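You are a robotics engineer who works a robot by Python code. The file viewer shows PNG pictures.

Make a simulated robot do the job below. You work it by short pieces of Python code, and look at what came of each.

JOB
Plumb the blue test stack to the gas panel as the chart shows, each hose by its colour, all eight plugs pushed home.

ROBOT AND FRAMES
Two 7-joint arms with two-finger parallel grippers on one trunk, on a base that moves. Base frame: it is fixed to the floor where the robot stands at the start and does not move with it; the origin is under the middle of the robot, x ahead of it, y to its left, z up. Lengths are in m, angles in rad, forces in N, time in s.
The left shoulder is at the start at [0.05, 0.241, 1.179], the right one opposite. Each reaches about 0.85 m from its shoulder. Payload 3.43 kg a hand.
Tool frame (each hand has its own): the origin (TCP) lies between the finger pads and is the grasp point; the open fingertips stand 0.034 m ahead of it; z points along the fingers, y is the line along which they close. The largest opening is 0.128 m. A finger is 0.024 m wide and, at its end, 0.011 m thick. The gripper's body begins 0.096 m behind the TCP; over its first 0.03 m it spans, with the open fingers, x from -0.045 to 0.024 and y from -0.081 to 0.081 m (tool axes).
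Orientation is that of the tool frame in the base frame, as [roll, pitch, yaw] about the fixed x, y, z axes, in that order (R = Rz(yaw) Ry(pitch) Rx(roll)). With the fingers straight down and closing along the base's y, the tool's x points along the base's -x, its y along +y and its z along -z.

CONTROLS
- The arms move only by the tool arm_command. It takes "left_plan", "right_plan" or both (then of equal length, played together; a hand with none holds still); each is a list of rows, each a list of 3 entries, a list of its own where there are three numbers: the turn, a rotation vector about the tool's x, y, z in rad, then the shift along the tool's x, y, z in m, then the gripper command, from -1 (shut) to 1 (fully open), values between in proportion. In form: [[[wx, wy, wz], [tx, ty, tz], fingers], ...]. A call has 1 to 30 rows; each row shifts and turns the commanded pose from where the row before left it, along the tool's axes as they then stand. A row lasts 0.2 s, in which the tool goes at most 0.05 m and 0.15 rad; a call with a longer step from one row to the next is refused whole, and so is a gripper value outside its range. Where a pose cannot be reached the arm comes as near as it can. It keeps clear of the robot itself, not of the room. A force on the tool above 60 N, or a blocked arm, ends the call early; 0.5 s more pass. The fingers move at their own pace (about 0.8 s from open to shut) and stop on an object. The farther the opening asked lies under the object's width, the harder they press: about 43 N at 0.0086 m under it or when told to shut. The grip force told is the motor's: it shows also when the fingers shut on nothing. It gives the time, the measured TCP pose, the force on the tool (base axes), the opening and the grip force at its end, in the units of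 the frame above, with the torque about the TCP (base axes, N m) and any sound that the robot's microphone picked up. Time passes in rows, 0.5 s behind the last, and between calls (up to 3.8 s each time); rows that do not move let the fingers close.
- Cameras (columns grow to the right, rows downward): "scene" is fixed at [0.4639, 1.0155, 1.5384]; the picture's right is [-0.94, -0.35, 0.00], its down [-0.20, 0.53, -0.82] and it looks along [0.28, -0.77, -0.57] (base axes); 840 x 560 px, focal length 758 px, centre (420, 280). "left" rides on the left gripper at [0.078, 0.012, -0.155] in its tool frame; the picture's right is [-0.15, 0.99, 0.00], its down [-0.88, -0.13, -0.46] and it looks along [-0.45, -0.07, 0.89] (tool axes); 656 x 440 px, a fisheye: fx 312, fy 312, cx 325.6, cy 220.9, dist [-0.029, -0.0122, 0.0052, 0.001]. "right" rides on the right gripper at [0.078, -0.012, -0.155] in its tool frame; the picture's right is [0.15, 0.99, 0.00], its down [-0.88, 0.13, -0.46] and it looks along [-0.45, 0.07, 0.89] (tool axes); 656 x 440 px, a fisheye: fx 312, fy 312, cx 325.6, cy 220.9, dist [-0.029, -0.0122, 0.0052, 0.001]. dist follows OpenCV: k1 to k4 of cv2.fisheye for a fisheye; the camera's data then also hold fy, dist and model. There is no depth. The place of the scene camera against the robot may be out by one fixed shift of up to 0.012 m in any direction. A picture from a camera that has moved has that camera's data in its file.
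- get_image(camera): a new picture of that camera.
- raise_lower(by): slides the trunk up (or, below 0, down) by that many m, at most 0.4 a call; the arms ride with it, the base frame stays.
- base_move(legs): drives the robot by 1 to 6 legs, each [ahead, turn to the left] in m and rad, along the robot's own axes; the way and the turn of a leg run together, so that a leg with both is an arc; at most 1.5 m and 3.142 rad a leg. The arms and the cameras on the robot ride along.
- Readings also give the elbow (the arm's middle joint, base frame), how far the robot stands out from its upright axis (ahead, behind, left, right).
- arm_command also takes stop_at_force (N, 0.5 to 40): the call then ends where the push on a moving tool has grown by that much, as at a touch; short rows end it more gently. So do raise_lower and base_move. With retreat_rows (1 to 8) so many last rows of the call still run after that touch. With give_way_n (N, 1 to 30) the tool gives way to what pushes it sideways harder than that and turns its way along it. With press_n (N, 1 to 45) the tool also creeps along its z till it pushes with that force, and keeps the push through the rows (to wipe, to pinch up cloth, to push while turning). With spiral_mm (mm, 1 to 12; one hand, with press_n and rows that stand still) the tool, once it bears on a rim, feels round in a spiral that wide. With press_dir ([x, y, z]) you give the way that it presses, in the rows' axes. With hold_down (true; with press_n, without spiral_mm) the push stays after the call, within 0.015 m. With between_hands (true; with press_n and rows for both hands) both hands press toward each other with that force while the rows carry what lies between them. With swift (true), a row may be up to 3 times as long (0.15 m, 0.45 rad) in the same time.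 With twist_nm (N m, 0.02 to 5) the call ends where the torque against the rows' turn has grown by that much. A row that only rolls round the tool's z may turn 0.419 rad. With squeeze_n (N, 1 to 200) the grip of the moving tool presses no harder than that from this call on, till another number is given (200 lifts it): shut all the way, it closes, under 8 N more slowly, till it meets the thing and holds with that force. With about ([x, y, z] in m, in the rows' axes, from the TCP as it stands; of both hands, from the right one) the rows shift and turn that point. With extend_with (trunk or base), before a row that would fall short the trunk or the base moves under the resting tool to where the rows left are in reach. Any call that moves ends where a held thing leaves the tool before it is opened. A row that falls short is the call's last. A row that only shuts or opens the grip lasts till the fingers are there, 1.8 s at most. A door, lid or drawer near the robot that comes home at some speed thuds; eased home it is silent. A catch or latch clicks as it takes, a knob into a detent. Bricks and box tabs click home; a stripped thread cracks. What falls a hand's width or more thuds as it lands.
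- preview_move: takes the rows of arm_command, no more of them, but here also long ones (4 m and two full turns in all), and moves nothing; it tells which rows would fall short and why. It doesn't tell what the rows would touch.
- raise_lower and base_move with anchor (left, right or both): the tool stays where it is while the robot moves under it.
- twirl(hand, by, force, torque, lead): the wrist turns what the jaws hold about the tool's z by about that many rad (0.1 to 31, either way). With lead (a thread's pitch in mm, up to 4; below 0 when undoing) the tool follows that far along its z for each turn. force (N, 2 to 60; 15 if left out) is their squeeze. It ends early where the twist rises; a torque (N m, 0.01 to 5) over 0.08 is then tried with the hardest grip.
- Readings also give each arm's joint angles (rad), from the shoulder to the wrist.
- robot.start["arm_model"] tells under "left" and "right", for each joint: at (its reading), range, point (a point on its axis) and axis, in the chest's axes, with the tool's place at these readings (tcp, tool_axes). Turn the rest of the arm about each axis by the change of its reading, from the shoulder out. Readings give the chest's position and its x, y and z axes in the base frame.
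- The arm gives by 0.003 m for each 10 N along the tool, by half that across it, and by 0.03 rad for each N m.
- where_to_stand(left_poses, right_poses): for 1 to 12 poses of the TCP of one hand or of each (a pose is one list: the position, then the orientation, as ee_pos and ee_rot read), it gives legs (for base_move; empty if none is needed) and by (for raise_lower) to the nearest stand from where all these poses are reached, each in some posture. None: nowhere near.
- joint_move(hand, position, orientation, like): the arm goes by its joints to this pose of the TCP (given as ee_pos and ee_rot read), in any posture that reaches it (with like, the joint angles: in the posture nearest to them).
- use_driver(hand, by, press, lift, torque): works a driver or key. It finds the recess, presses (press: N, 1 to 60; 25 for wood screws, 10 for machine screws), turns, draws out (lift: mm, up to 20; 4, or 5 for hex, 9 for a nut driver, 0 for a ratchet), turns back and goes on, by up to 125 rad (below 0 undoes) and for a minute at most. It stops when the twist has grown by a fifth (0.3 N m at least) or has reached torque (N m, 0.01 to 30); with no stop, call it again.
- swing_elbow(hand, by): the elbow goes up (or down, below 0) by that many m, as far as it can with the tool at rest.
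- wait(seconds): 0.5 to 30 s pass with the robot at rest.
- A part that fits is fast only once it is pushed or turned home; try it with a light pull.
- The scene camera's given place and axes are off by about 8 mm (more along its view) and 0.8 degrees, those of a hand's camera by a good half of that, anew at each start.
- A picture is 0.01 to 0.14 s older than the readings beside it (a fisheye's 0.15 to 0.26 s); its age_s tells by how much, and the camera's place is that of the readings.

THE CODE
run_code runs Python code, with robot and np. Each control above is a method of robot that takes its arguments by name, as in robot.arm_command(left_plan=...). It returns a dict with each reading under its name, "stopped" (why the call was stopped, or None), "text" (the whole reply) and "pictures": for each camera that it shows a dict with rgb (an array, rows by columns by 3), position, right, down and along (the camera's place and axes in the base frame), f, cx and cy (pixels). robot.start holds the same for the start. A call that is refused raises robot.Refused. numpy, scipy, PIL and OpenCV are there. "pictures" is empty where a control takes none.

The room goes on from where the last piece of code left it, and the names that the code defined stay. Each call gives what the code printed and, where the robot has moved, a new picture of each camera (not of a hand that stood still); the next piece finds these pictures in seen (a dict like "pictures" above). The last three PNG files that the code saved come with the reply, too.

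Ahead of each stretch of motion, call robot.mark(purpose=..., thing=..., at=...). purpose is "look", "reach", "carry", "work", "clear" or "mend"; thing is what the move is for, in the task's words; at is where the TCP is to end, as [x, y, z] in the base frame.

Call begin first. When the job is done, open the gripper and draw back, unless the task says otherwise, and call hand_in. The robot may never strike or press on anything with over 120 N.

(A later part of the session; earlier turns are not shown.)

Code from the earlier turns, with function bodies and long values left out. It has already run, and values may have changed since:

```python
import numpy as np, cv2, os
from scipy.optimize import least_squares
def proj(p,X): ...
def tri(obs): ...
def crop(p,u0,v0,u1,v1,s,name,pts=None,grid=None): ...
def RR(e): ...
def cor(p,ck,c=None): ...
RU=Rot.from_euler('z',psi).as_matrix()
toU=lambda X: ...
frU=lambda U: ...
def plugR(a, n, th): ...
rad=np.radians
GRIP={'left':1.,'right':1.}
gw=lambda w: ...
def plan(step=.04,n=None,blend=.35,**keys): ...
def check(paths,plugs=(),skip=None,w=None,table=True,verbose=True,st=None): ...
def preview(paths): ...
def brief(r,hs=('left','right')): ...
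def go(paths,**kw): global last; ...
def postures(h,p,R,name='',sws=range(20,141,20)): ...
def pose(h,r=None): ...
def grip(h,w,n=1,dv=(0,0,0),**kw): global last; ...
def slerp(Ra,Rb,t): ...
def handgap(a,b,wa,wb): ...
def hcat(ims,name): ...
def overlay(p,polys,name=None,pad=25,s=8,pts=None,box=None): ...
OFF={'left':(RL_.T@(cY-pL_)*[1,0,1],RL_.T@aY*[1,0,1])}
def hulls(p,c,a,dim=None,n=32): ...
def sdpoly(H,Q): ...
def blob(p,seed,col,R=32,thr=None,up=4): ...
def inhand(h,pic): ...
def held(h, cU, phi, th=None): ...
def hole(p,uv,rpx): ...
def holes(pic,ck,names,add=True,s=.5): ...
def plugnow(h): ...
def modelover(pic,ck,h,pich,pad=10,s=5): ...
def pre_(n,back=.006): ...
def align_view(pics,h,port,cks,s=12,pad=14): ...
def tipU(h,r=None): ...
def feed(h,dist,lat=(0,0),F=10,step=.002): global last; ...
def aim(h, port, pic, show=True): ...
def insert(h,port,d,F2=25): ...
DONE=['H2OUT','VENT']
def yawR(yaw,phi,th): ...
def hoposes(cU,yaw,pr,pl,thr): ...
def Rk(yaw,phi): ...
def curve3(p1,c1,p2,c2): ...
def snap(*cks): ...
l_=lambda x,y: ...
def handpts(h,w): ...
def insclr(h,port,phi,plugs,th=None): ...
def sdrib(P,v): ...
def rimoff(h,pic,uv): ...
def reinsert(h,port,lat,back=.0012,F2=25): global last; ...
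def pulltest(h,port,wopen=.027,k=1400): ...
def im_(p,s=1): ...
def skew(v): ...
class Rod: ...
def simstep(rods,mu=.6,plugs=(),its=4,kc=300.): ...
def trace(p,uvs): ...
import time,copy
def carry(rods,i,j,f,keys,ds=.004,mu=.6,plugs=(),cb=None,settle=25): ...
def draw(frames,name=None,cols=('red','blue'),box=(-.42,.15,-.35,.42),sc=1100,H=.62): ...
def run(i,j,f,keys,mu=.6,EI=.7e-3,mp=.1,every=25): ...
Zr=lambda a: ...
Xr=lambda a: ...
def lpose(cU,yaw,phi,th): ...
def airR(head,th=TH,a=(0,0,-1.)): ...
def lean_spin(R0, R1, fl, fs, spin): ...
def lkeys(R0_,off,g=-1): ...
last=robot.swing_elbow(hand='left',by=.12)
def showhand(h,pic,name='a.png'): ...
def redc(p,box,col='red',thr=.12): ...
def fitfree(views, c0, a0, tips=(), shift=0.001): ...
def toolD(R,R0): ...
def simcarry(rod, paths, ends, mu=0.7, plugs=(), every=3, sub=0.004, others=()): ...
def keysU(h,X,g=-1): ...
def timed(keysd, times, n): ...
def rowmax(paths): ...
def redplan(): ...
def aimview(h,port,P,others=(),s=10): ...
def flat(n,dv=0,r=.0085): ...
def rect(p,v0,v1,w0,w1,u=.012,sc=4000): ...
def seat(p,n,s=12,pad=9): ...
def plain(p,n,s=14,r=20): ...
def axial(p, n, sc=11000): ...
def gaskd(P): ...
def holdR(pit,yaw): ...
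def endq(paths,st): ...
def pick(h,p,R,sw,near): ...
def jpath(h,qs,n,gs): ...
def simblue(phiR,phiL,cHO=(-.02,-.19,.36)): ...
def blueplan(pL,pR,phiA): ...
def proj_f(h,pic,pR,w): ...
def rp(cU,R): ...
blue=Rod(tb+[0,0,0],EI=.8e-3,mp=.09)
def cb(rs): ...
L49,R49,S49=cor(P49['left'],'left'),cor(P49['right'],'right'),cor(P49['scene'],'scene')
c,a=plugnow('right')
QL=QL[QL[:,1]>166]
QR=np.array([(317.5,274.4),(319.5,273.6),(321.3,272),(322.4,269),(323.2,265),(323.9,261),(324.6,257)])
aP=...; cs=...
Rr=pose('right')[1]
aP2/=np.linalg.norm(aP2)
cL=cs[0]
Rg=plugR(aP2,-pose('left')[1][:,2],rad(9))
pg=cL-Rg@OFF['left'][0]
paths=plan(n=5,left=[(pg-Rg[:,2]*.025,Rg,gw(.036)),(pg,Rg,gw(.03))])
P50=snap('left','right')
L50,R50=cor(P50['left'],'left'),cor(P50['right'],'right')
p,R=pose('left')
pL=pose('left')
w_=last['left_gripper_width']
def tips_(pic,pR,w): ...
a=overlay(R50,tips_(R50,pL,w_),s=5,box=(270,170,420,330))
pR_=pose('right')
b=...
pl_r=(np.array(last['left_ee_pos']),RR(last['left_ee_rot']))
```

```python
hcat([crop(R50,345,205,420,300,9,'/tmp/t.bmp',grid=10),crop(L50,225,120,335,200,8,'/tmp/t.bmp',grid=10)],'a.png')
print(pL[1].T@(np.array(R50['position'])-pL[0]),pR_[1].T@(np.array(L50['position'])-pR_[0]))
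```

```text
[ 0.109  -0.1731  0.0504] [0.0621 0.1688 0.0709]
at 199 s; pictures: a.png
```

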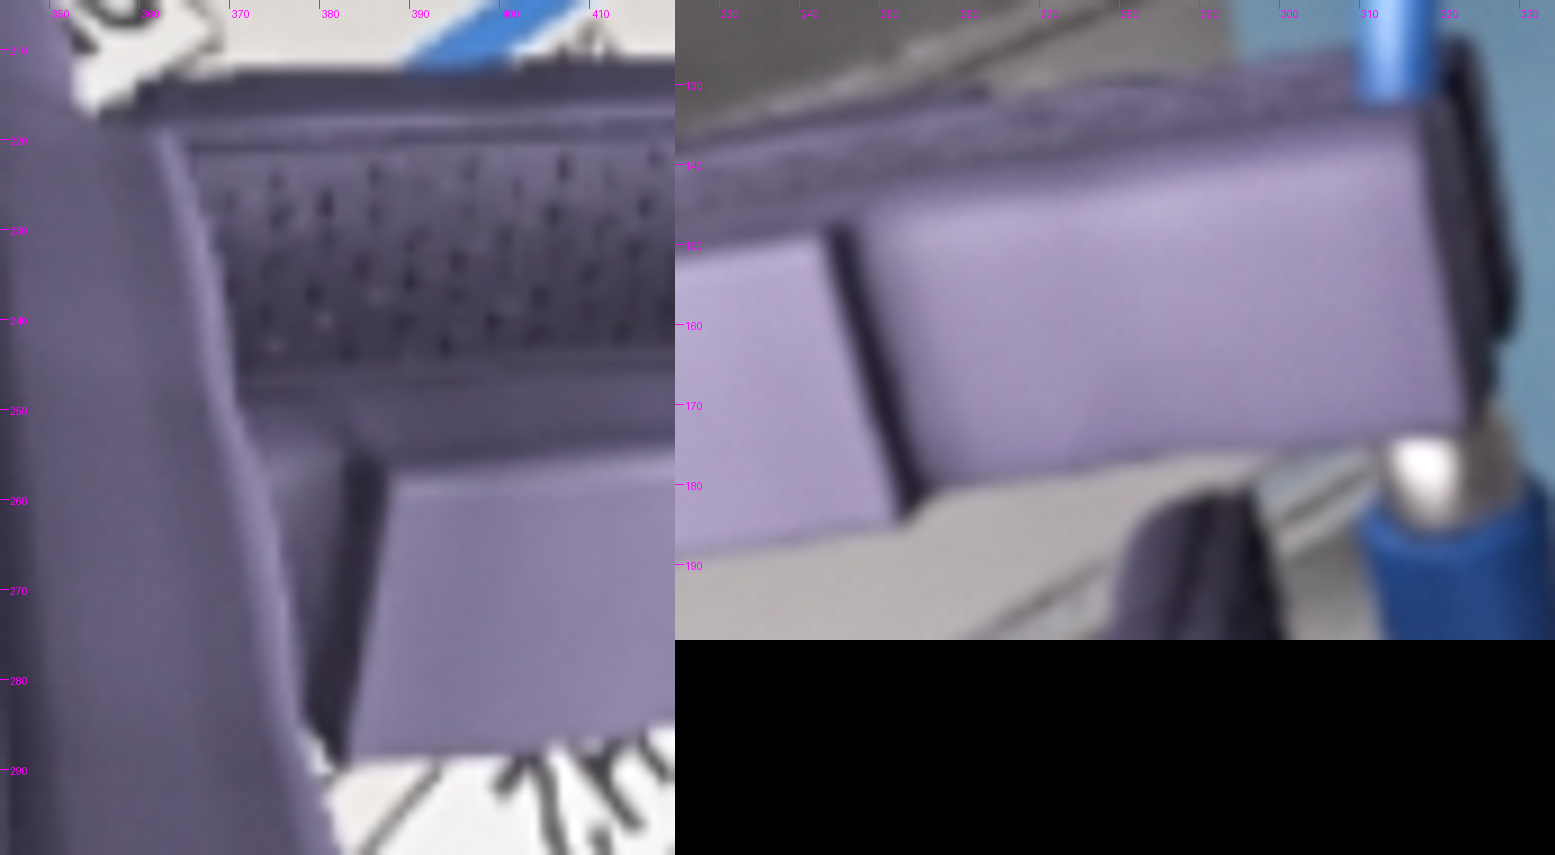

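```python
TL,TR=inhand('left',P50['left']),inhand('right',P50['right']);wl,wr=.0307,.0052
RLR=pL[1].T@pR_[1];tLR=pL[1].T@(pR_[0]-pL[0]);QL=blob(L50,(323,200),'blue',R=28,thr=.14);QL=QL[QL[:,1]>190]
aL=pL[1].T@aP2
def res(x):
    t=tLR+x[:3];zs,t2,hw=x[3:6];cR=x[6:9];toL=lambda X:RLR@X+t;toR=lambda X:RLR.T@(X-t);c=toL(cR)
    r=[(proj(TR,toR(np.array([s*hw,-(wl/2+t2),zs])))-uv)/.6 for s,uv in((1,(387.8,257.5)),(-1,(383.3,289.7)))]
    r+=[(proj(TL,toL(np.array([s*hw,wr/2+t2,zs])))-uv)/.6 for s,uv in((1,(242.5,149.3)),(-1,(252.3,185)))]
    r+=[(proj(TL,toL(np.array([s*.012,wr/2+.011,.034])))-uv)/1. for s,uv in((1,(316.8,134.5)),(-1,(323,173.3)))]
    H=hulls(TL,c,aL);k=sdpoly(H[1],QL)>1;r.append(sdpoly(H[0],QL)*k*np.sqrt(12/len(QL))/.6)
    r.append((cR-[-.0357,-.0015,.0276])/[.0006,.0006,.002]);r.append(x[:3]/.004);r.append([(t2-.016)/.003,(hw-.012)/.001]);return np.concatenate(r)
s=least_squares(res,np.r_[0,0,0,-.008,.016,.012,-.0357,-.0015,.0276],x_scale=1e-3,loss='soft_l1');x=s.x
cLt=RLR@x[6:9]+tLR+x[:3];print(x.round(4),'cost',s.cost,'plug in left tool',cLt,np.sqrt(np.diag(np.linalg.inv(s.jac.T@s.jac)))[:3])
```

```text
[ 0.0004 -0.0006  0.006  -0.0087  0.0165  0.0119 -0.0356 -0.0023  0.028 ] cost 12.844713409575363 plug in left tool [-0.0013  0.0002  0.0313] [0.0002 0.0005 0.0007]
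at 199 s; pictures: none, as the robot has not moved
```

```python
R=pose('left')[1];robot.mark(purpose='reach',thing='blue hose plug',at=(pose('left')[0]+R@[.0018,0,.004]).tolist())
last=robot.arm_command(left_plan=[[[0,0,0],[.0018,.0002,.004],GRIP['left']],[[0,0,0],[0,0,0],-1]]);GRIP['left']=-1;brief(last)
P51=snap('left','right');hcat([showhand('left',P51['left'],None),crop(P51['right'],345,205,420,300,9,'/tmp/t.bmp',grid=10)],'a.png')
```

```text
stopped: None t 200.2
left [0.8399 0.0709 1.1916] U [-0.0285 -0.1747  0.3726] F [-0.1, 0.0, 0.7] M [-0.02, -0.01, 0.01] w 0.0143 g 43.5 q [2.047, 0.152, -1.7, 1.274, 2.302, -0.906, 1.058] el [0.6421, 0.4874, 1.3241]
right [0.8115 0.0314 1.194 ] U [-0.0593 -0.2124  0.375 ] F [0.8, 0.3, -0.2] M [-0.02, -0.01, -0.03] w 0.0052 g 19.2 q [1.461, 0.974, -0.922, 1.51, 2.276, -1.555, 0.707] el [0.5916, -0.2767, 1.1752]
  > left joints allow a turn about the tool's z of: [4.189, -2.094]
  > stops so far: 1
box 293 162 10
at 200 s; pictures: scene, left, a.png
```

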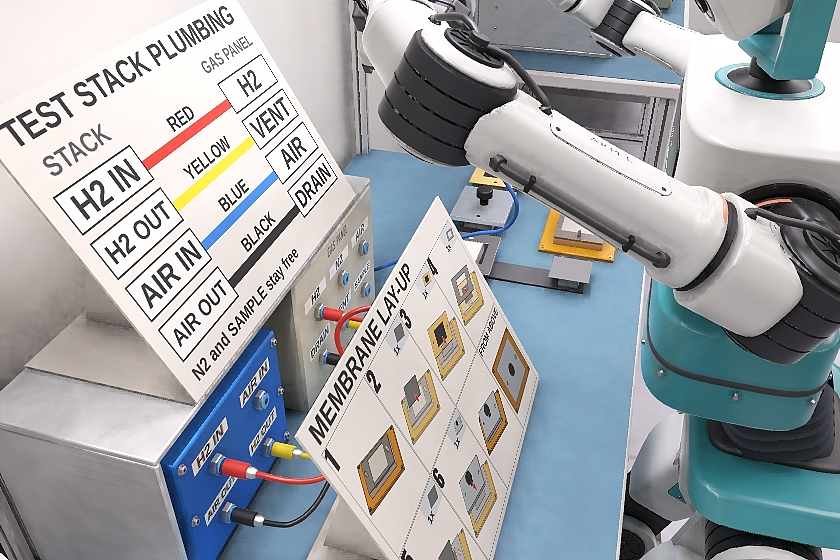

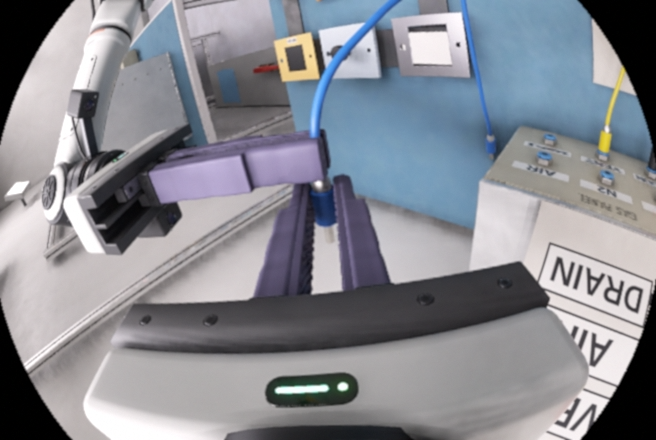

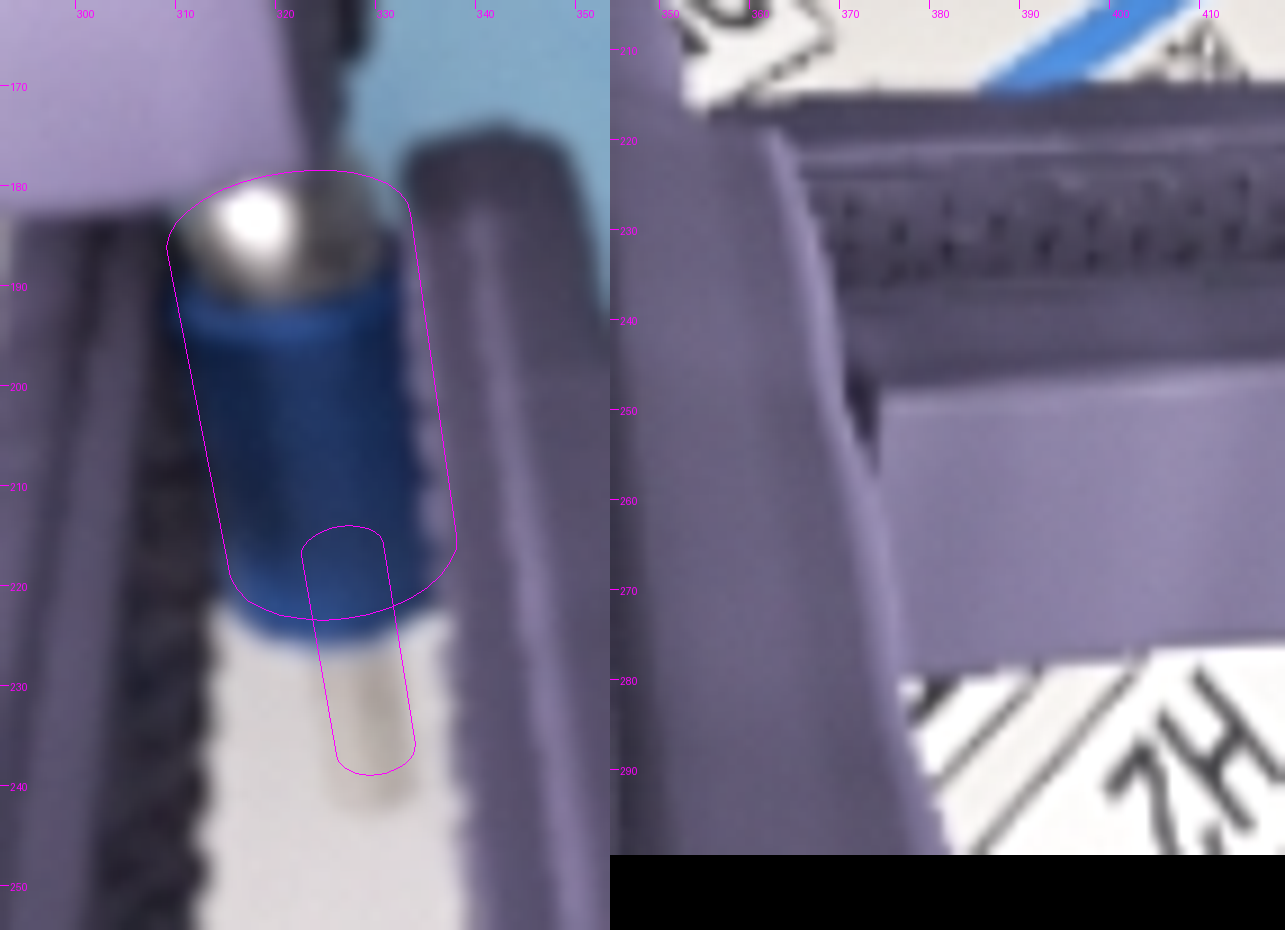

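```python
pL=pose('left');pR_=pose('right');TL,TR=inhand('left',P51['left']),inhand('right',P51['right']);wl=.0143
RLR=pL[1].T@pR_[1];tLR=pL[1].T@(pR_[0]-pL[0]);zs,t2,hw=x[3:6];cR=x[6:9].copy();aL=OFF['left'][1]
QL=np.array([(316,223.3),(319,225.3),(323,226.2),(327,226),(331,224.7),(334,222.7)])
def res2(d):
    t=tLR+d;toL=lambda X:RLR@X+t;toR=lambda X:RLR.T@(X-t);c=toL(cR)*[1,0,1]
    return np.concatenate([(proj(TR,toR(np.array([hw,-(wl/2+t2),zs])))-(374.7,248))/.6,(proj(TL,toL(np.array([-.012,wr/2+.011,.034])))-(323,178.3))/1.5,sdpoly(hulls(TL,c,aL)[0],QL)/.8,(proj(TL,c+aL*.03)-(329.5,240))/.8,d/.006])
s=least_squares(res2,np.zeros(3),x_scale=1e-3);cLt=RLR@cR+tLR+s.x;print(s.x,s.cost,cLt)
OFF['left']=(cLt*[1,0,1],aL);showhand('left',P51['left'])
for phi in(-10,0,10): print('AIRIN',phi,insclr('left','AIRIN',phi,DONE))
for phi in(55,70):
    p,R=held('left',[-.08,-.165,.615],phi);postures('left',p,R,'hold %d'%phi,sws=(100,120))
```

```text
[-0.0011  0.0006  0.0025] 5.05728643075584 [-0.0037  0.0003  0.0248]
box 293 164 10
AIRIN -10 ['0.024 card', '0.021 pchart']
AIRIN 0 ['0.026 card', '0.024 pchart']
AIRIN 10 ['0.024 card', '0.019 card']
-- hold 55
100 el [0.59 0.48 1.4 ] clr 0.265 [ 2.35  0.08 -1.41  0.82  2.42 -1.29  1.15] | [ 2.35  0.08 -1.41  0.82 -0.73  1.29 -1.99]
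120 el [0.56 0.48 1.43] clr 0.287 [ 2.49  0.08 -1.74  0.82  2.77 -1.22  1.02] | [ 2.49  0.08 -1.74  0.82 -0.37  1.22 -2.12]
-- hold 70
100 el [0.59 0.54 1.38] clr 0.251 [ 2.28  0.28 -1.48  1.17  2.53 -0.9   1.15] | [ 2.28  0.28 -1.48  1.17 -0.61  0.9  -1.99]
120 el [0.55 0.54 1.42] clr 0.286 [ 2.48  0.27 -1.82  1.17 -0.16  0.82 -2.23]
at 200 s; pictures: a.png
```

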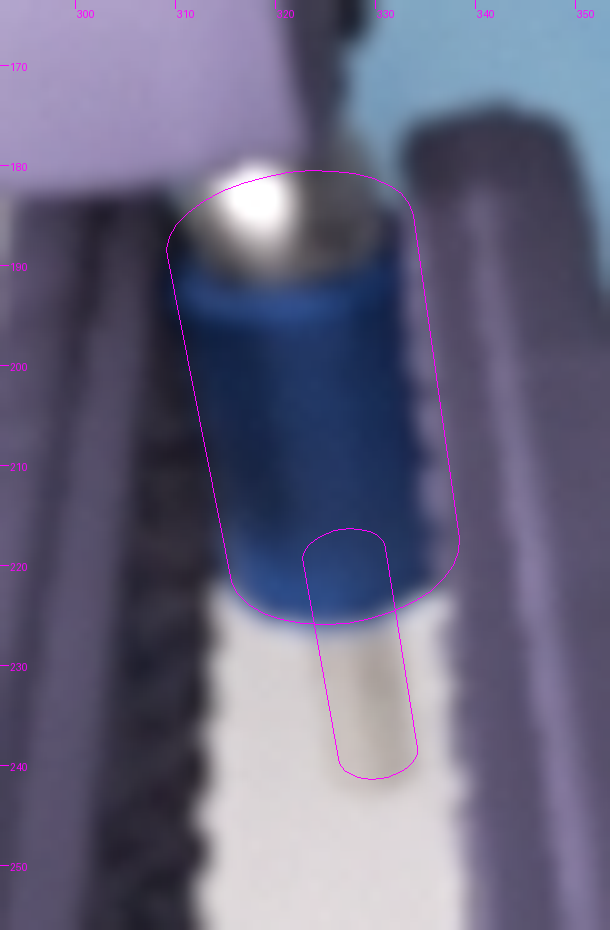

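```python
pl,Rl=pose('left');pr,Rr=pose('right');g20=gw(.022)
KL=[(pl,Rl,-1),(*held('left',[-.02,-.175,.50],58),-1),(*held('left',[-.07,-.175,.61],70),-1)]
lp=timed({'left':[(pl,Rl,-1)]+KL},{'left':[0,.1,.6,1]},18)
rod=copy.deepcopy(blue);rod.k=rod.k*.9/.8;b0=rod.plug(1)[0];c0=toU(pl+Rl@OFF['left'][0])
carry([rod],0,rod.m-1,.4,[(toU(p+R@OFF['left'][0])-c0+b0,RU.T@R@Rl.T@RU) for p,R,g in lp['left'][1:]],ds=.003,mu=.7,settle=250);ch,ah=rod.plug(0);print(ch,ah,rod.nodes()[14]);bluehang=rod
Rw=airR(100);pw=frU(ch+[0,0,.008])-Rw[:,2]*.135
KR=[(pr-Rr[:,2]*.03,Rr,g20),(frU([-.10,-.31,.33]),slerp(Rr,Rw,.35),gw(.05)),(pw,Rw,gw(.06))]
s3=timed({'left':[(pl,Rl,-1)]+KL,'right':[(pr,Rr,g20)]+KR},{'left':[0,.1,.6,1],'right':[0,.12,.48,1]},18);print(rowmax(s3),toU(pw));check(s3,DONE,verbose=False);preview(s3)
print('gap',[round(float(handgap(a,b,.0145,.022)),3) for a,b in zip(s3['left'],s3['right'])][:6])
```

```text
[-0.1785 -0.1392  0.1272] [ 0.0138  0.1239 -0.9922] [-0.1861 -0.2439  0.391 ]
{'left': (np.float64(0.039), np.float64(0.023)), 'right': (np.float64(0.131), np.float64(0.027))} [-0.1555 -0.2697  0.1609]
left min body 0.108 fing 0.121 arm 0.164 ikerr 0.0000 end q [ 2.24  0.3  -1.45  1.25  2.47 -0.85  1.2 ] elbow [0.5996 0.5295 1.3718]
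right min body 0.068 fing 0.101 arm 0.091 ikerr 0.0000 end q [ 0.91  1.27 -1.24  1.53  2.8  -1.45  1.28] elbow [ 0.4954 -0.3226  1.1204]
18 rows: every row is in reach
gap [0.004, 0.004, 0.005, 0.012, 0.019, 0.036]
at 200 s; pictures: scene
```

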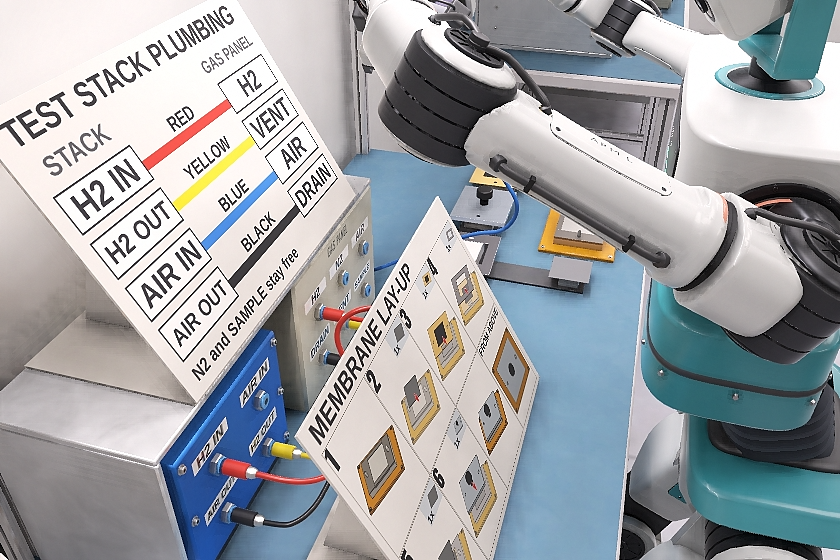

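```python
robot.mark(purpose='clear',thing='blue hose tube',at=(pr-Rr[:,2]*.03).tolist())
r=grip('right',.018,squeeze_n=200);g20=gw(.018)
KR=[(pr-Rr[:,2]*.03,Rr,g20),(frU([-.10,-.31,.33]),slerp(Rr,Rw,.35),gw(.05)),(pw,Rw,gw(.06))]
s3=timed({'left':[(pl,Rl,-1)]+KL,'right':[(pr,Rr,g20)]+KR},{'left':[0,.1,.6,1],'right':[0,.12,.48,1]},19)
robot.mark(purpose='carry',thing='blue hose, lower plug to the right hand',at=s3['left'][-1][0].tolist())
r=go(s3)
```

```text
stopped: None t 201.0
right [0.8115 0.0315 1.1941] U [-0.0593 -0.2123  0.3751] F [-0.6, -0.8, 0.2] M [-0.01, 0.0, -0.02] w 0.0184 g 0.1 q [1.461, 0.974, -0.922, 1.51, 2.276, -1.555, 0.707] el [0.5916, -0.2767, 1.1752]
  > right joints allow a turn about the tool's z of: [2.443, -3.84]
  > stops so far: 1
stopped: None t 205.4
left [0.7881 0.0882 1.4391] U [-0.0792 -0.1543  0.6201] F [-0.1, -0.2, -0.7] M [0.01, -0.05, -0.04] w 0.0143 g 43.0 q [2.243, 0.291, -1.44, 1.237, 2.459, -0.862, 1.201] el [0.5998, 0.5253, 1.3696]
right [ 0.7208 -0.0317  0.9771] U [-0.1536 -0.2698  0.1581] F [0.7, 0.6, -0.6] M [0.02, 0.02, 0.04] w 0.0595 g 0.1 q [0.901, 1.269, -1.234, 1.522, 2.801, -1.454, 1.271] el [0.497, -0.3213, 1.1181]
  > left joints allow a turn about the tool's z of: [4.363, -1.92]
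  > right joints allow a turn about the tool's z of: [1.745, -4.712]
  > stops so far: 1
left err [-0.0015 -0.0018  0.0019] [ 0.002 -0.004 -0.002]
right err [ 0.0019 -0.     -0.0028] [ 0.001 -0.001 -0.002]
at 205 s; pictures: scene, right, left
```

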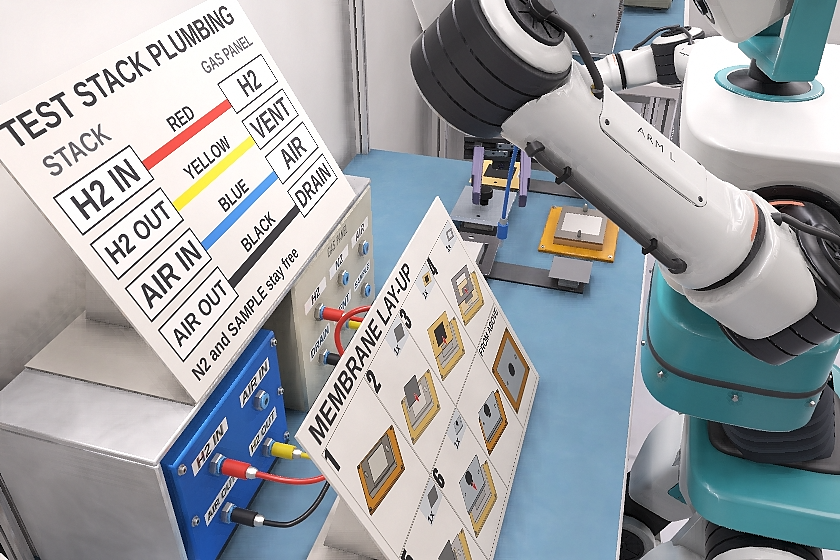

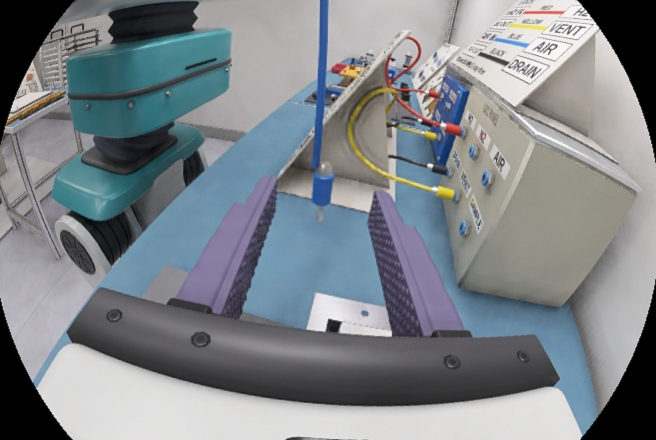

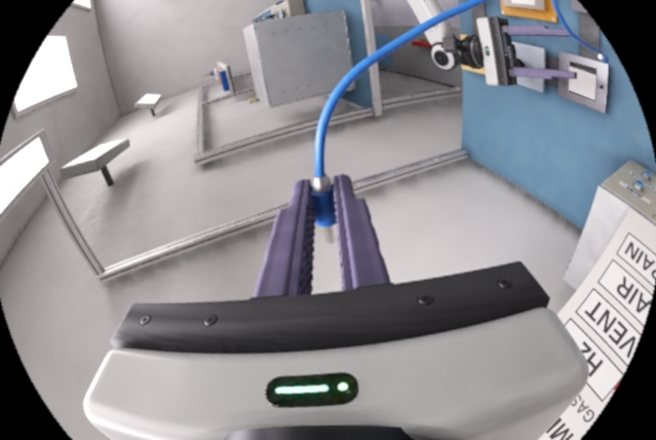

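```python
for i in range(3):
    P52=snap('left','right','scene');print(redc(P52['right'],(280,140,380,230),'blue',.3),redc(P52['scene'],(485,205,535,260),'blue',.3))
hcat([crop(P52['right'],290,135,360,230,8,'/tmp/t.bmp'),crop(P52['scene'],480,200,530,260,12,'/tmp/t.bmp'),crop(P52['left'],580,35,625,80,10,'/tmp/t.bmp')],'a.png')
```

```text
[328.9 194. ] [491.4 230.9]
[329.1 193.7] [491.4 230.9]
[328.9 194. ] [491.4 230.9]
at 207 s; pictures: a.png
```

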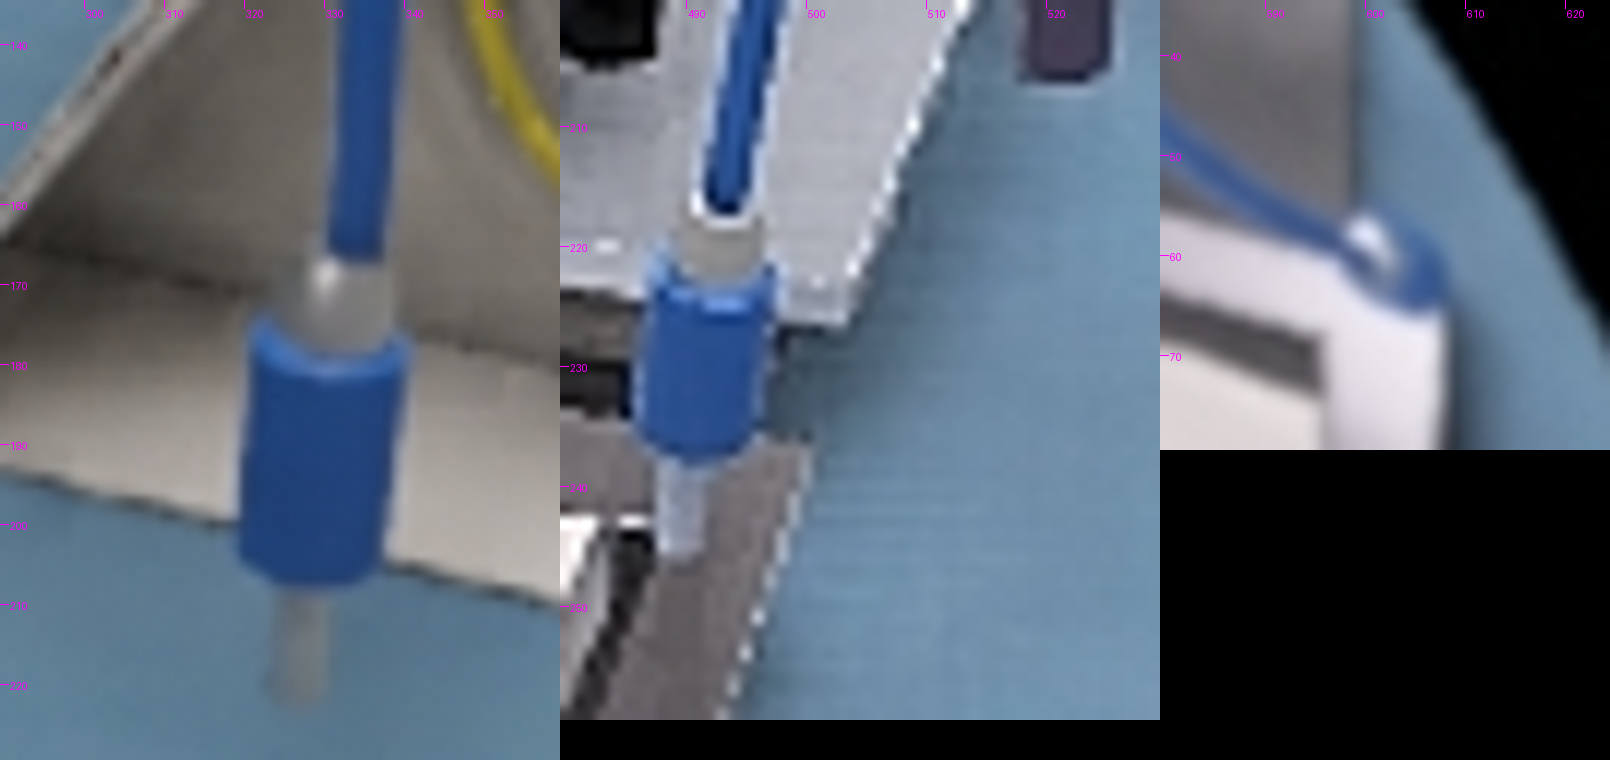

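```python
L52,R52,S52=cor(P52['left'],'left'),cor(P52['right'],'right'),cor(P52['scene'],'scene')
c0,e=tri([(R52,329.5,192),(S52,491.4,230),(L52,603,60.7)]);print(toU(c0),e)
QR=blob(R52,(329,193),'blue',R=26,thr=.26);QS=blob(S52,(491,231),'blue',R=16,thr=.3);QL=np.array([(603,55.5),(606,57.3),(608,60.5),(607.8,64),(605,65.7),(602,65),(599,63)])
cH,aH,cs=fitfree([(R52,QR),(S52,QS),(L52,QL)],c0,RU@[0,.1,-1],tips=[(R52,(326.6,221.3),None,.6),(S52,(489.2,244.6),None,.6),(S52,(493.2,216.3),-.0215,.6),(R52,(333,166),-.0215,1.),(L52,(599.5,58.8),-.0205,.6)],shift=.0015)
hcat([overlay(p,hulls(p,c,aH),pad=8,s=12) for p,c in zip((R52,S52,L52),cs)],'a.png')
```

```text
[-0.1606 -0.1902  0.1275] [0.0025 0.0029 0.0031]
U [-0.161  -0.1893  0.128 ] axis U [ 0.0703 -0.0709 -0.995 ] cost 50.4 sd [0.0003 0.0035 0.0022 0.0326 0.017 ] shifts [[-0.0021  0.0066 -0.0007]
 [ 0.0003 -0.0006  0.0003]
 [ 0.0015 -0.0036  0.0006]]
box 310 155 12
box 477 206 12
box 588 46 12
at 207 s; pictures: a.png
```

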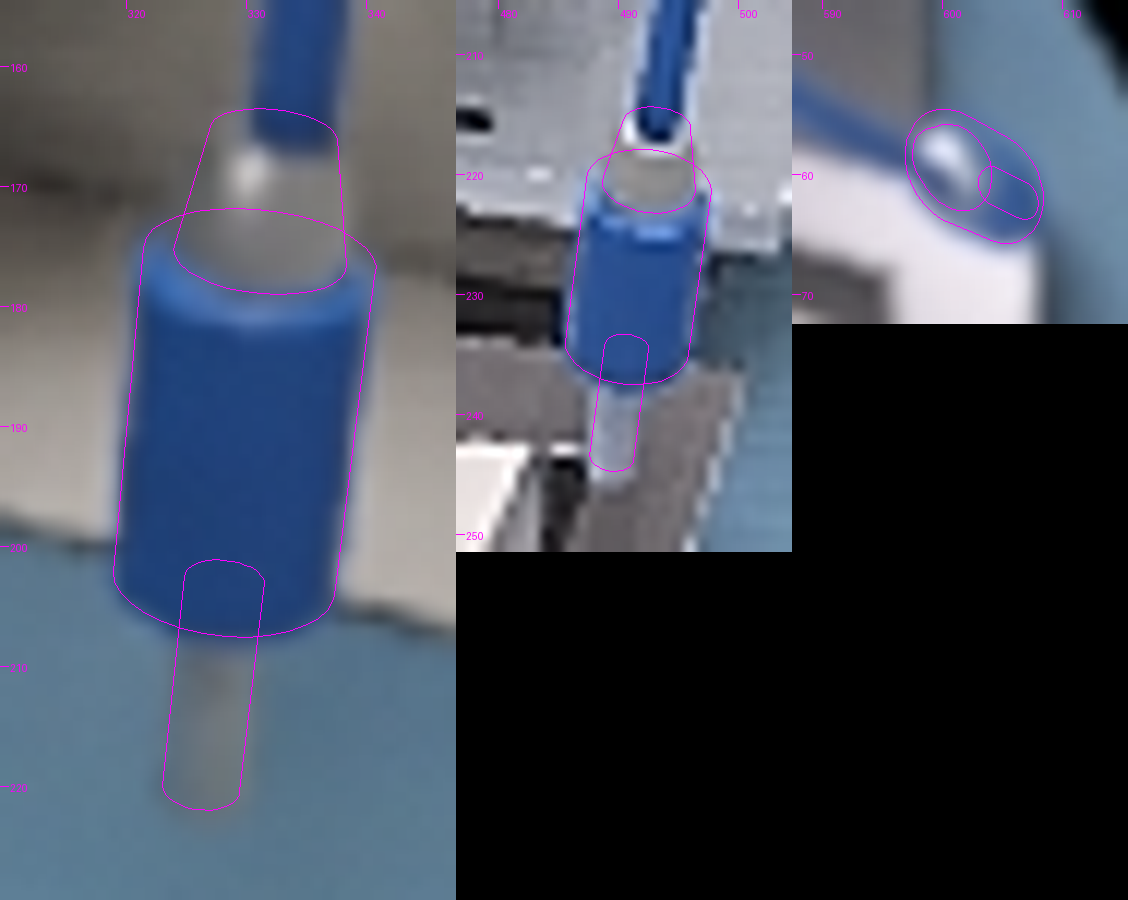

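```python
def edgeblob(p,seed,R):
    # blue plug against a blue bench: darker and bluer than its surroundings
    up=4;u0,v0=int(seed[0])-R,int(seed[1])-R;im=cv2.resize(p['rgb'][v0:v0+2*R,u0:u0+2*R],None,fx=up,fy=up,interpolation=cv2.INTER_CUBIC).astype(float)
    s=im[...,2]-im[...,1];fg=np.median(s[R*up-8:R*up+8,R*up-8:R*up+8]);bgm=cv2.erode((s<fg*.62).astype(np.uint8),np.ones((9,9),np.uint8)).astype(float)
    bg=cv2.GaussianBlur(s*bgm,(0,0),10)/np.maximum(cv2.GaussianBlur(bgm,(0,0),10),1e-6);m=(s>(fg+bg)/2).astype(np.uint8);n,lab=cv2.connectedComponents(m)
    cs,_=cv2.findContours((lab==lab[R*up,R*up]).astype(np.uint8),cv2.RETR_EXTERNAL,cv2.CHAIN_APPROX_NONE);return (max(cs,key=len)[::3,0]+.5)/up-.5+[u0,v0]
QR=edgeblob(R52,(329,193),26);QS=edgeblob(S52,(491,231),16)
cH,aH,cs=fitfree([(R52,QR),(S52,QS),(L52,QL)],c0,RU@[0,0,-1],tips=[(R52,(326.6,221.3),None,.6),(S52,(489.2,244.6),None,.6),(S52,(493.2,216.3),-.0215,.6),(L52,(599.5,58.8),-.0205,.6)],shift=.0015)
hcat([overlay(p,hulls(p,c,aH),pad=8,s=12,pts=q[::3]) for p,c,q in zip((R52,S52,L52),cs,(QR,QS,QL))],'a.png')
```

```text
U [-0.161  -0.1884  0.1296] axis U [ 0.073  -0.0489 -0.9961] cost 9.0 sd [0.0009 0.0022 0.0014 0.032  0.0123] shifts [[-0.0018  0.0015  0.0001]
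 [ 0.0001  0.0004 -0.0007]
 [ 0.0015 -0.004   0.0006]]
box 310 155 12
box 477 206 12
box 588 46 12
at 207 s; pictures: a.png
```

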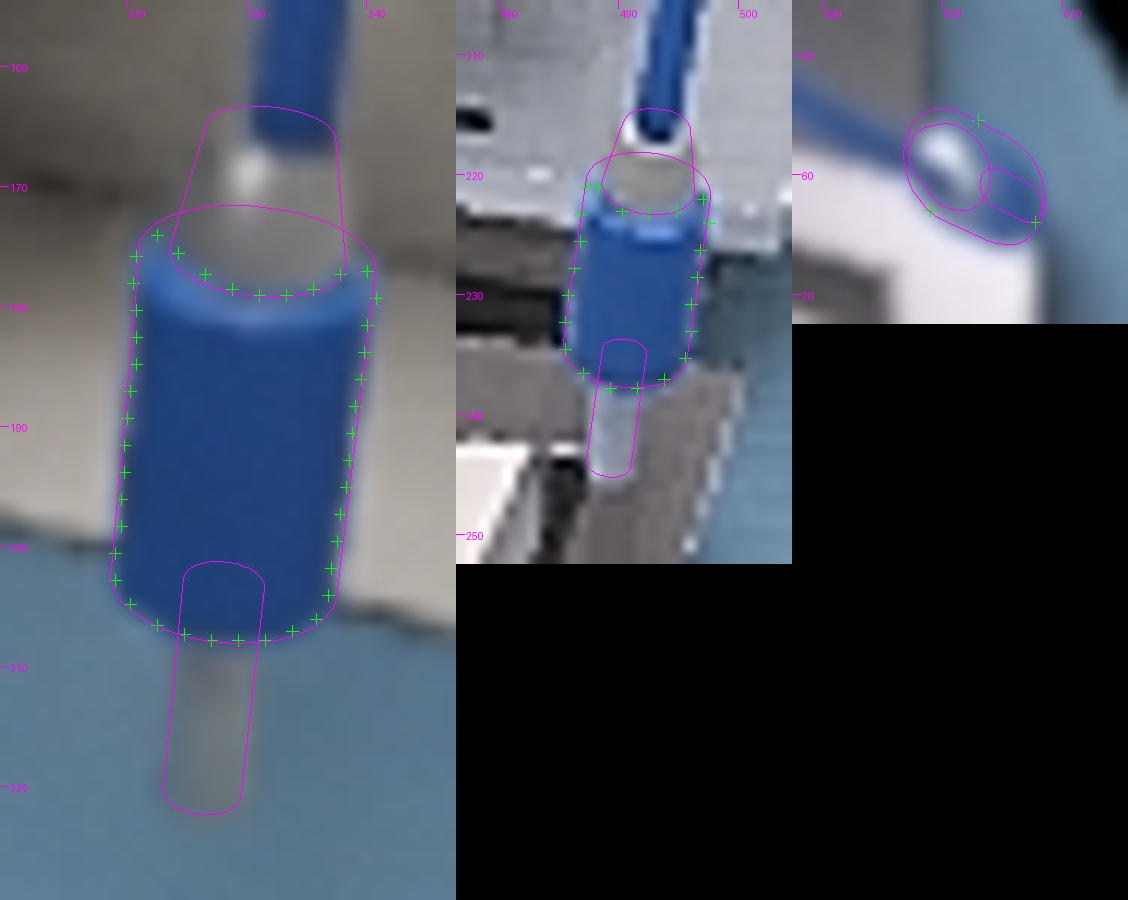

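```python
OFF['right']=(np.array([-.0035,0,.026]),np.array([-np.cos(rad(10)),0,np.sin(rad(10))]))
cH=cs[0];Rg=airR(92,10,aH);pg=cH-Rg@OFF['right'][0]
paths=plan(n=5,right=[(pg-Rg[:,2]*.03,Rg,gw(.05)),(pg,Rg,gw(.038))]);check(paths,DONE,verbose=False);preview(paths)
robot.mark(purpose='reach',thing='blue hose, second plug',at=pg.tolist())
r=go(paths);P53=snap('left','right','scene')
L53,R53,S53=cor(P53['left'],'left'),cor(P53['right'],'right'),cor(P53['scene'],'scene')
p,R=pose('right');print('plug in tool',R.T@(cH-p),R.T@aH)
hcat([overlay(R53,hulls(R53,cH,aH),pad=25,s=7),overlay(S53,hulls(S53,cs[1],aH)+tips_(S53,(p,R),last['right_gripper_width']),pad=8,s=11),overlay(L53,hulls(L53,cs[2],aH),pad=18,s=10)],'a.png')
```

```text
right min body 0.065 fing 0.083 arm 0.071 ikerr 0.0000 end q [ 0.82  1.33 -1.25  1.79  2.81 -1.07  1.2 ] elbow [ 0.4771 -0.3284  1.1226]
5 rows: every row is in reach
stopped: None t 208.9
right [0.7071 0.0268 0.958 ] U [-0.1637 -0.2106  0.139 ] F [0.6, 0.2, 0.1] M [-0.01, -0.05, -0.01] w 0.0436 g 0.1 q [0.803, 1.332, -1.236, 1.803, 2.803, -1.068, 1.203] el [0.4762, -0.3261, 1.1221]
  > right joints allow a turn about the tool's z of: [1.745, -4.712]
  > stops so far: 1
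right err [-0.0012  0.0007  0.0001] [-0.    -0.004  0.004]
plug in tool [-0.0038  0.0006  0.0249] [-0.9848 -0.0032  0.1736]
box 283 153 7
box 469 198 11
box 577 36 10
at 209 s; pictures: scene, right, a.png
```

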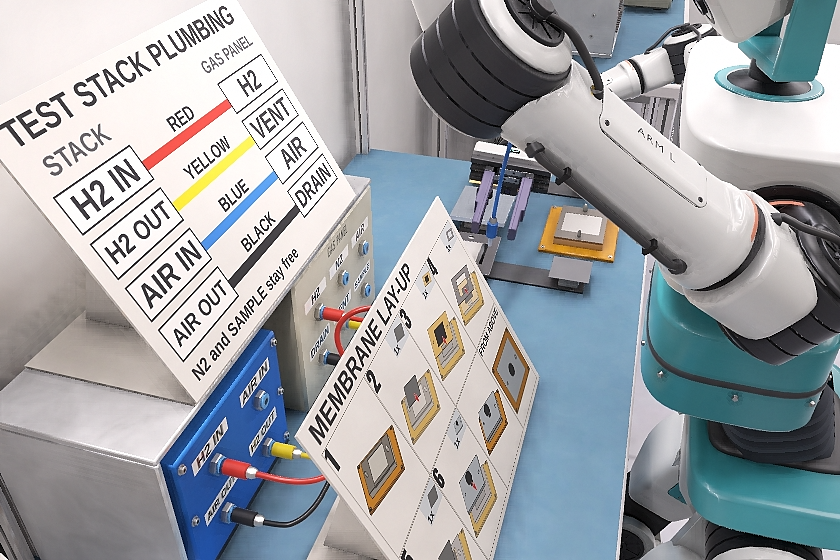

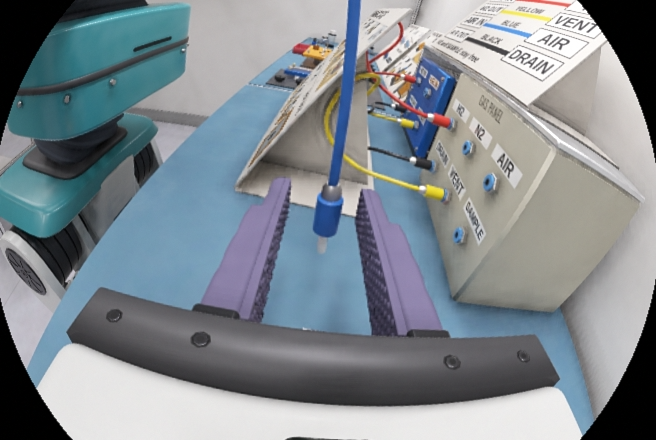

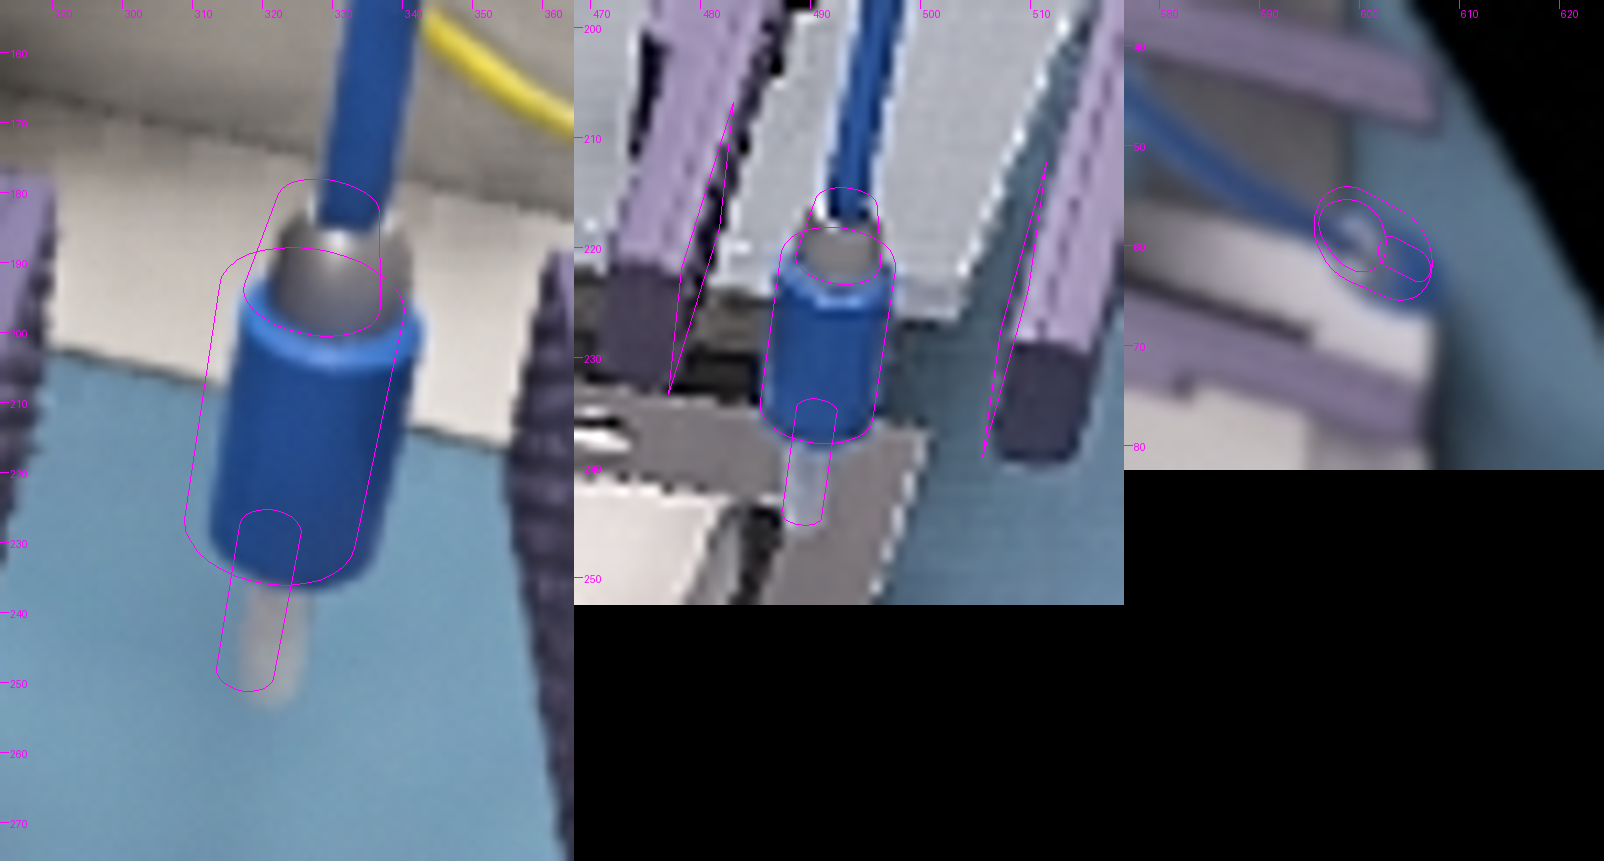

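```python
r=grip('right',0,dv=R@[-.0005,.0026,0],squeeze_n=200);P54=snap('left','right','scene');S54=cor(P54['scene'],'scene');L54=cor(P54['left'],'left')
OFF['right']=(np.array([-.0038,0,.025]),OFF['right'][1]);c,a=plugnow('right')
hcat([showhand('right',P54['right'],None),overlay(S54,hulls(S54,c,a)+tips_(S54,pose('right'),.0144),pad=8,s=12),overlay(L54,hulls(L54,c,a)+tips_(L54,pose('right'),.0144),pad=8,s=12)],'a.png')
```

```text
stopped: None t 209.5
right [0.7097 0.0269 0.958 ] U [-0.1611 -0.2107  0.139 ] F [0.3, 0.4, 0.2] M [0.0, -0.01, 0.02] w 0.0143 g 43.0 q [0.806, 1.325, -1.232, 1.792, 2.8, -1.073, 1.208] el [0.4783, -0.3312, 1.1182]
  > right joints allow a turn about the tool's z of: [1.745, -4.712]
  > stops so far: 1
box 292 171 10
box 476 198 12
box 580 43 12
at 210 s; pictures: scene, right, a.png
```

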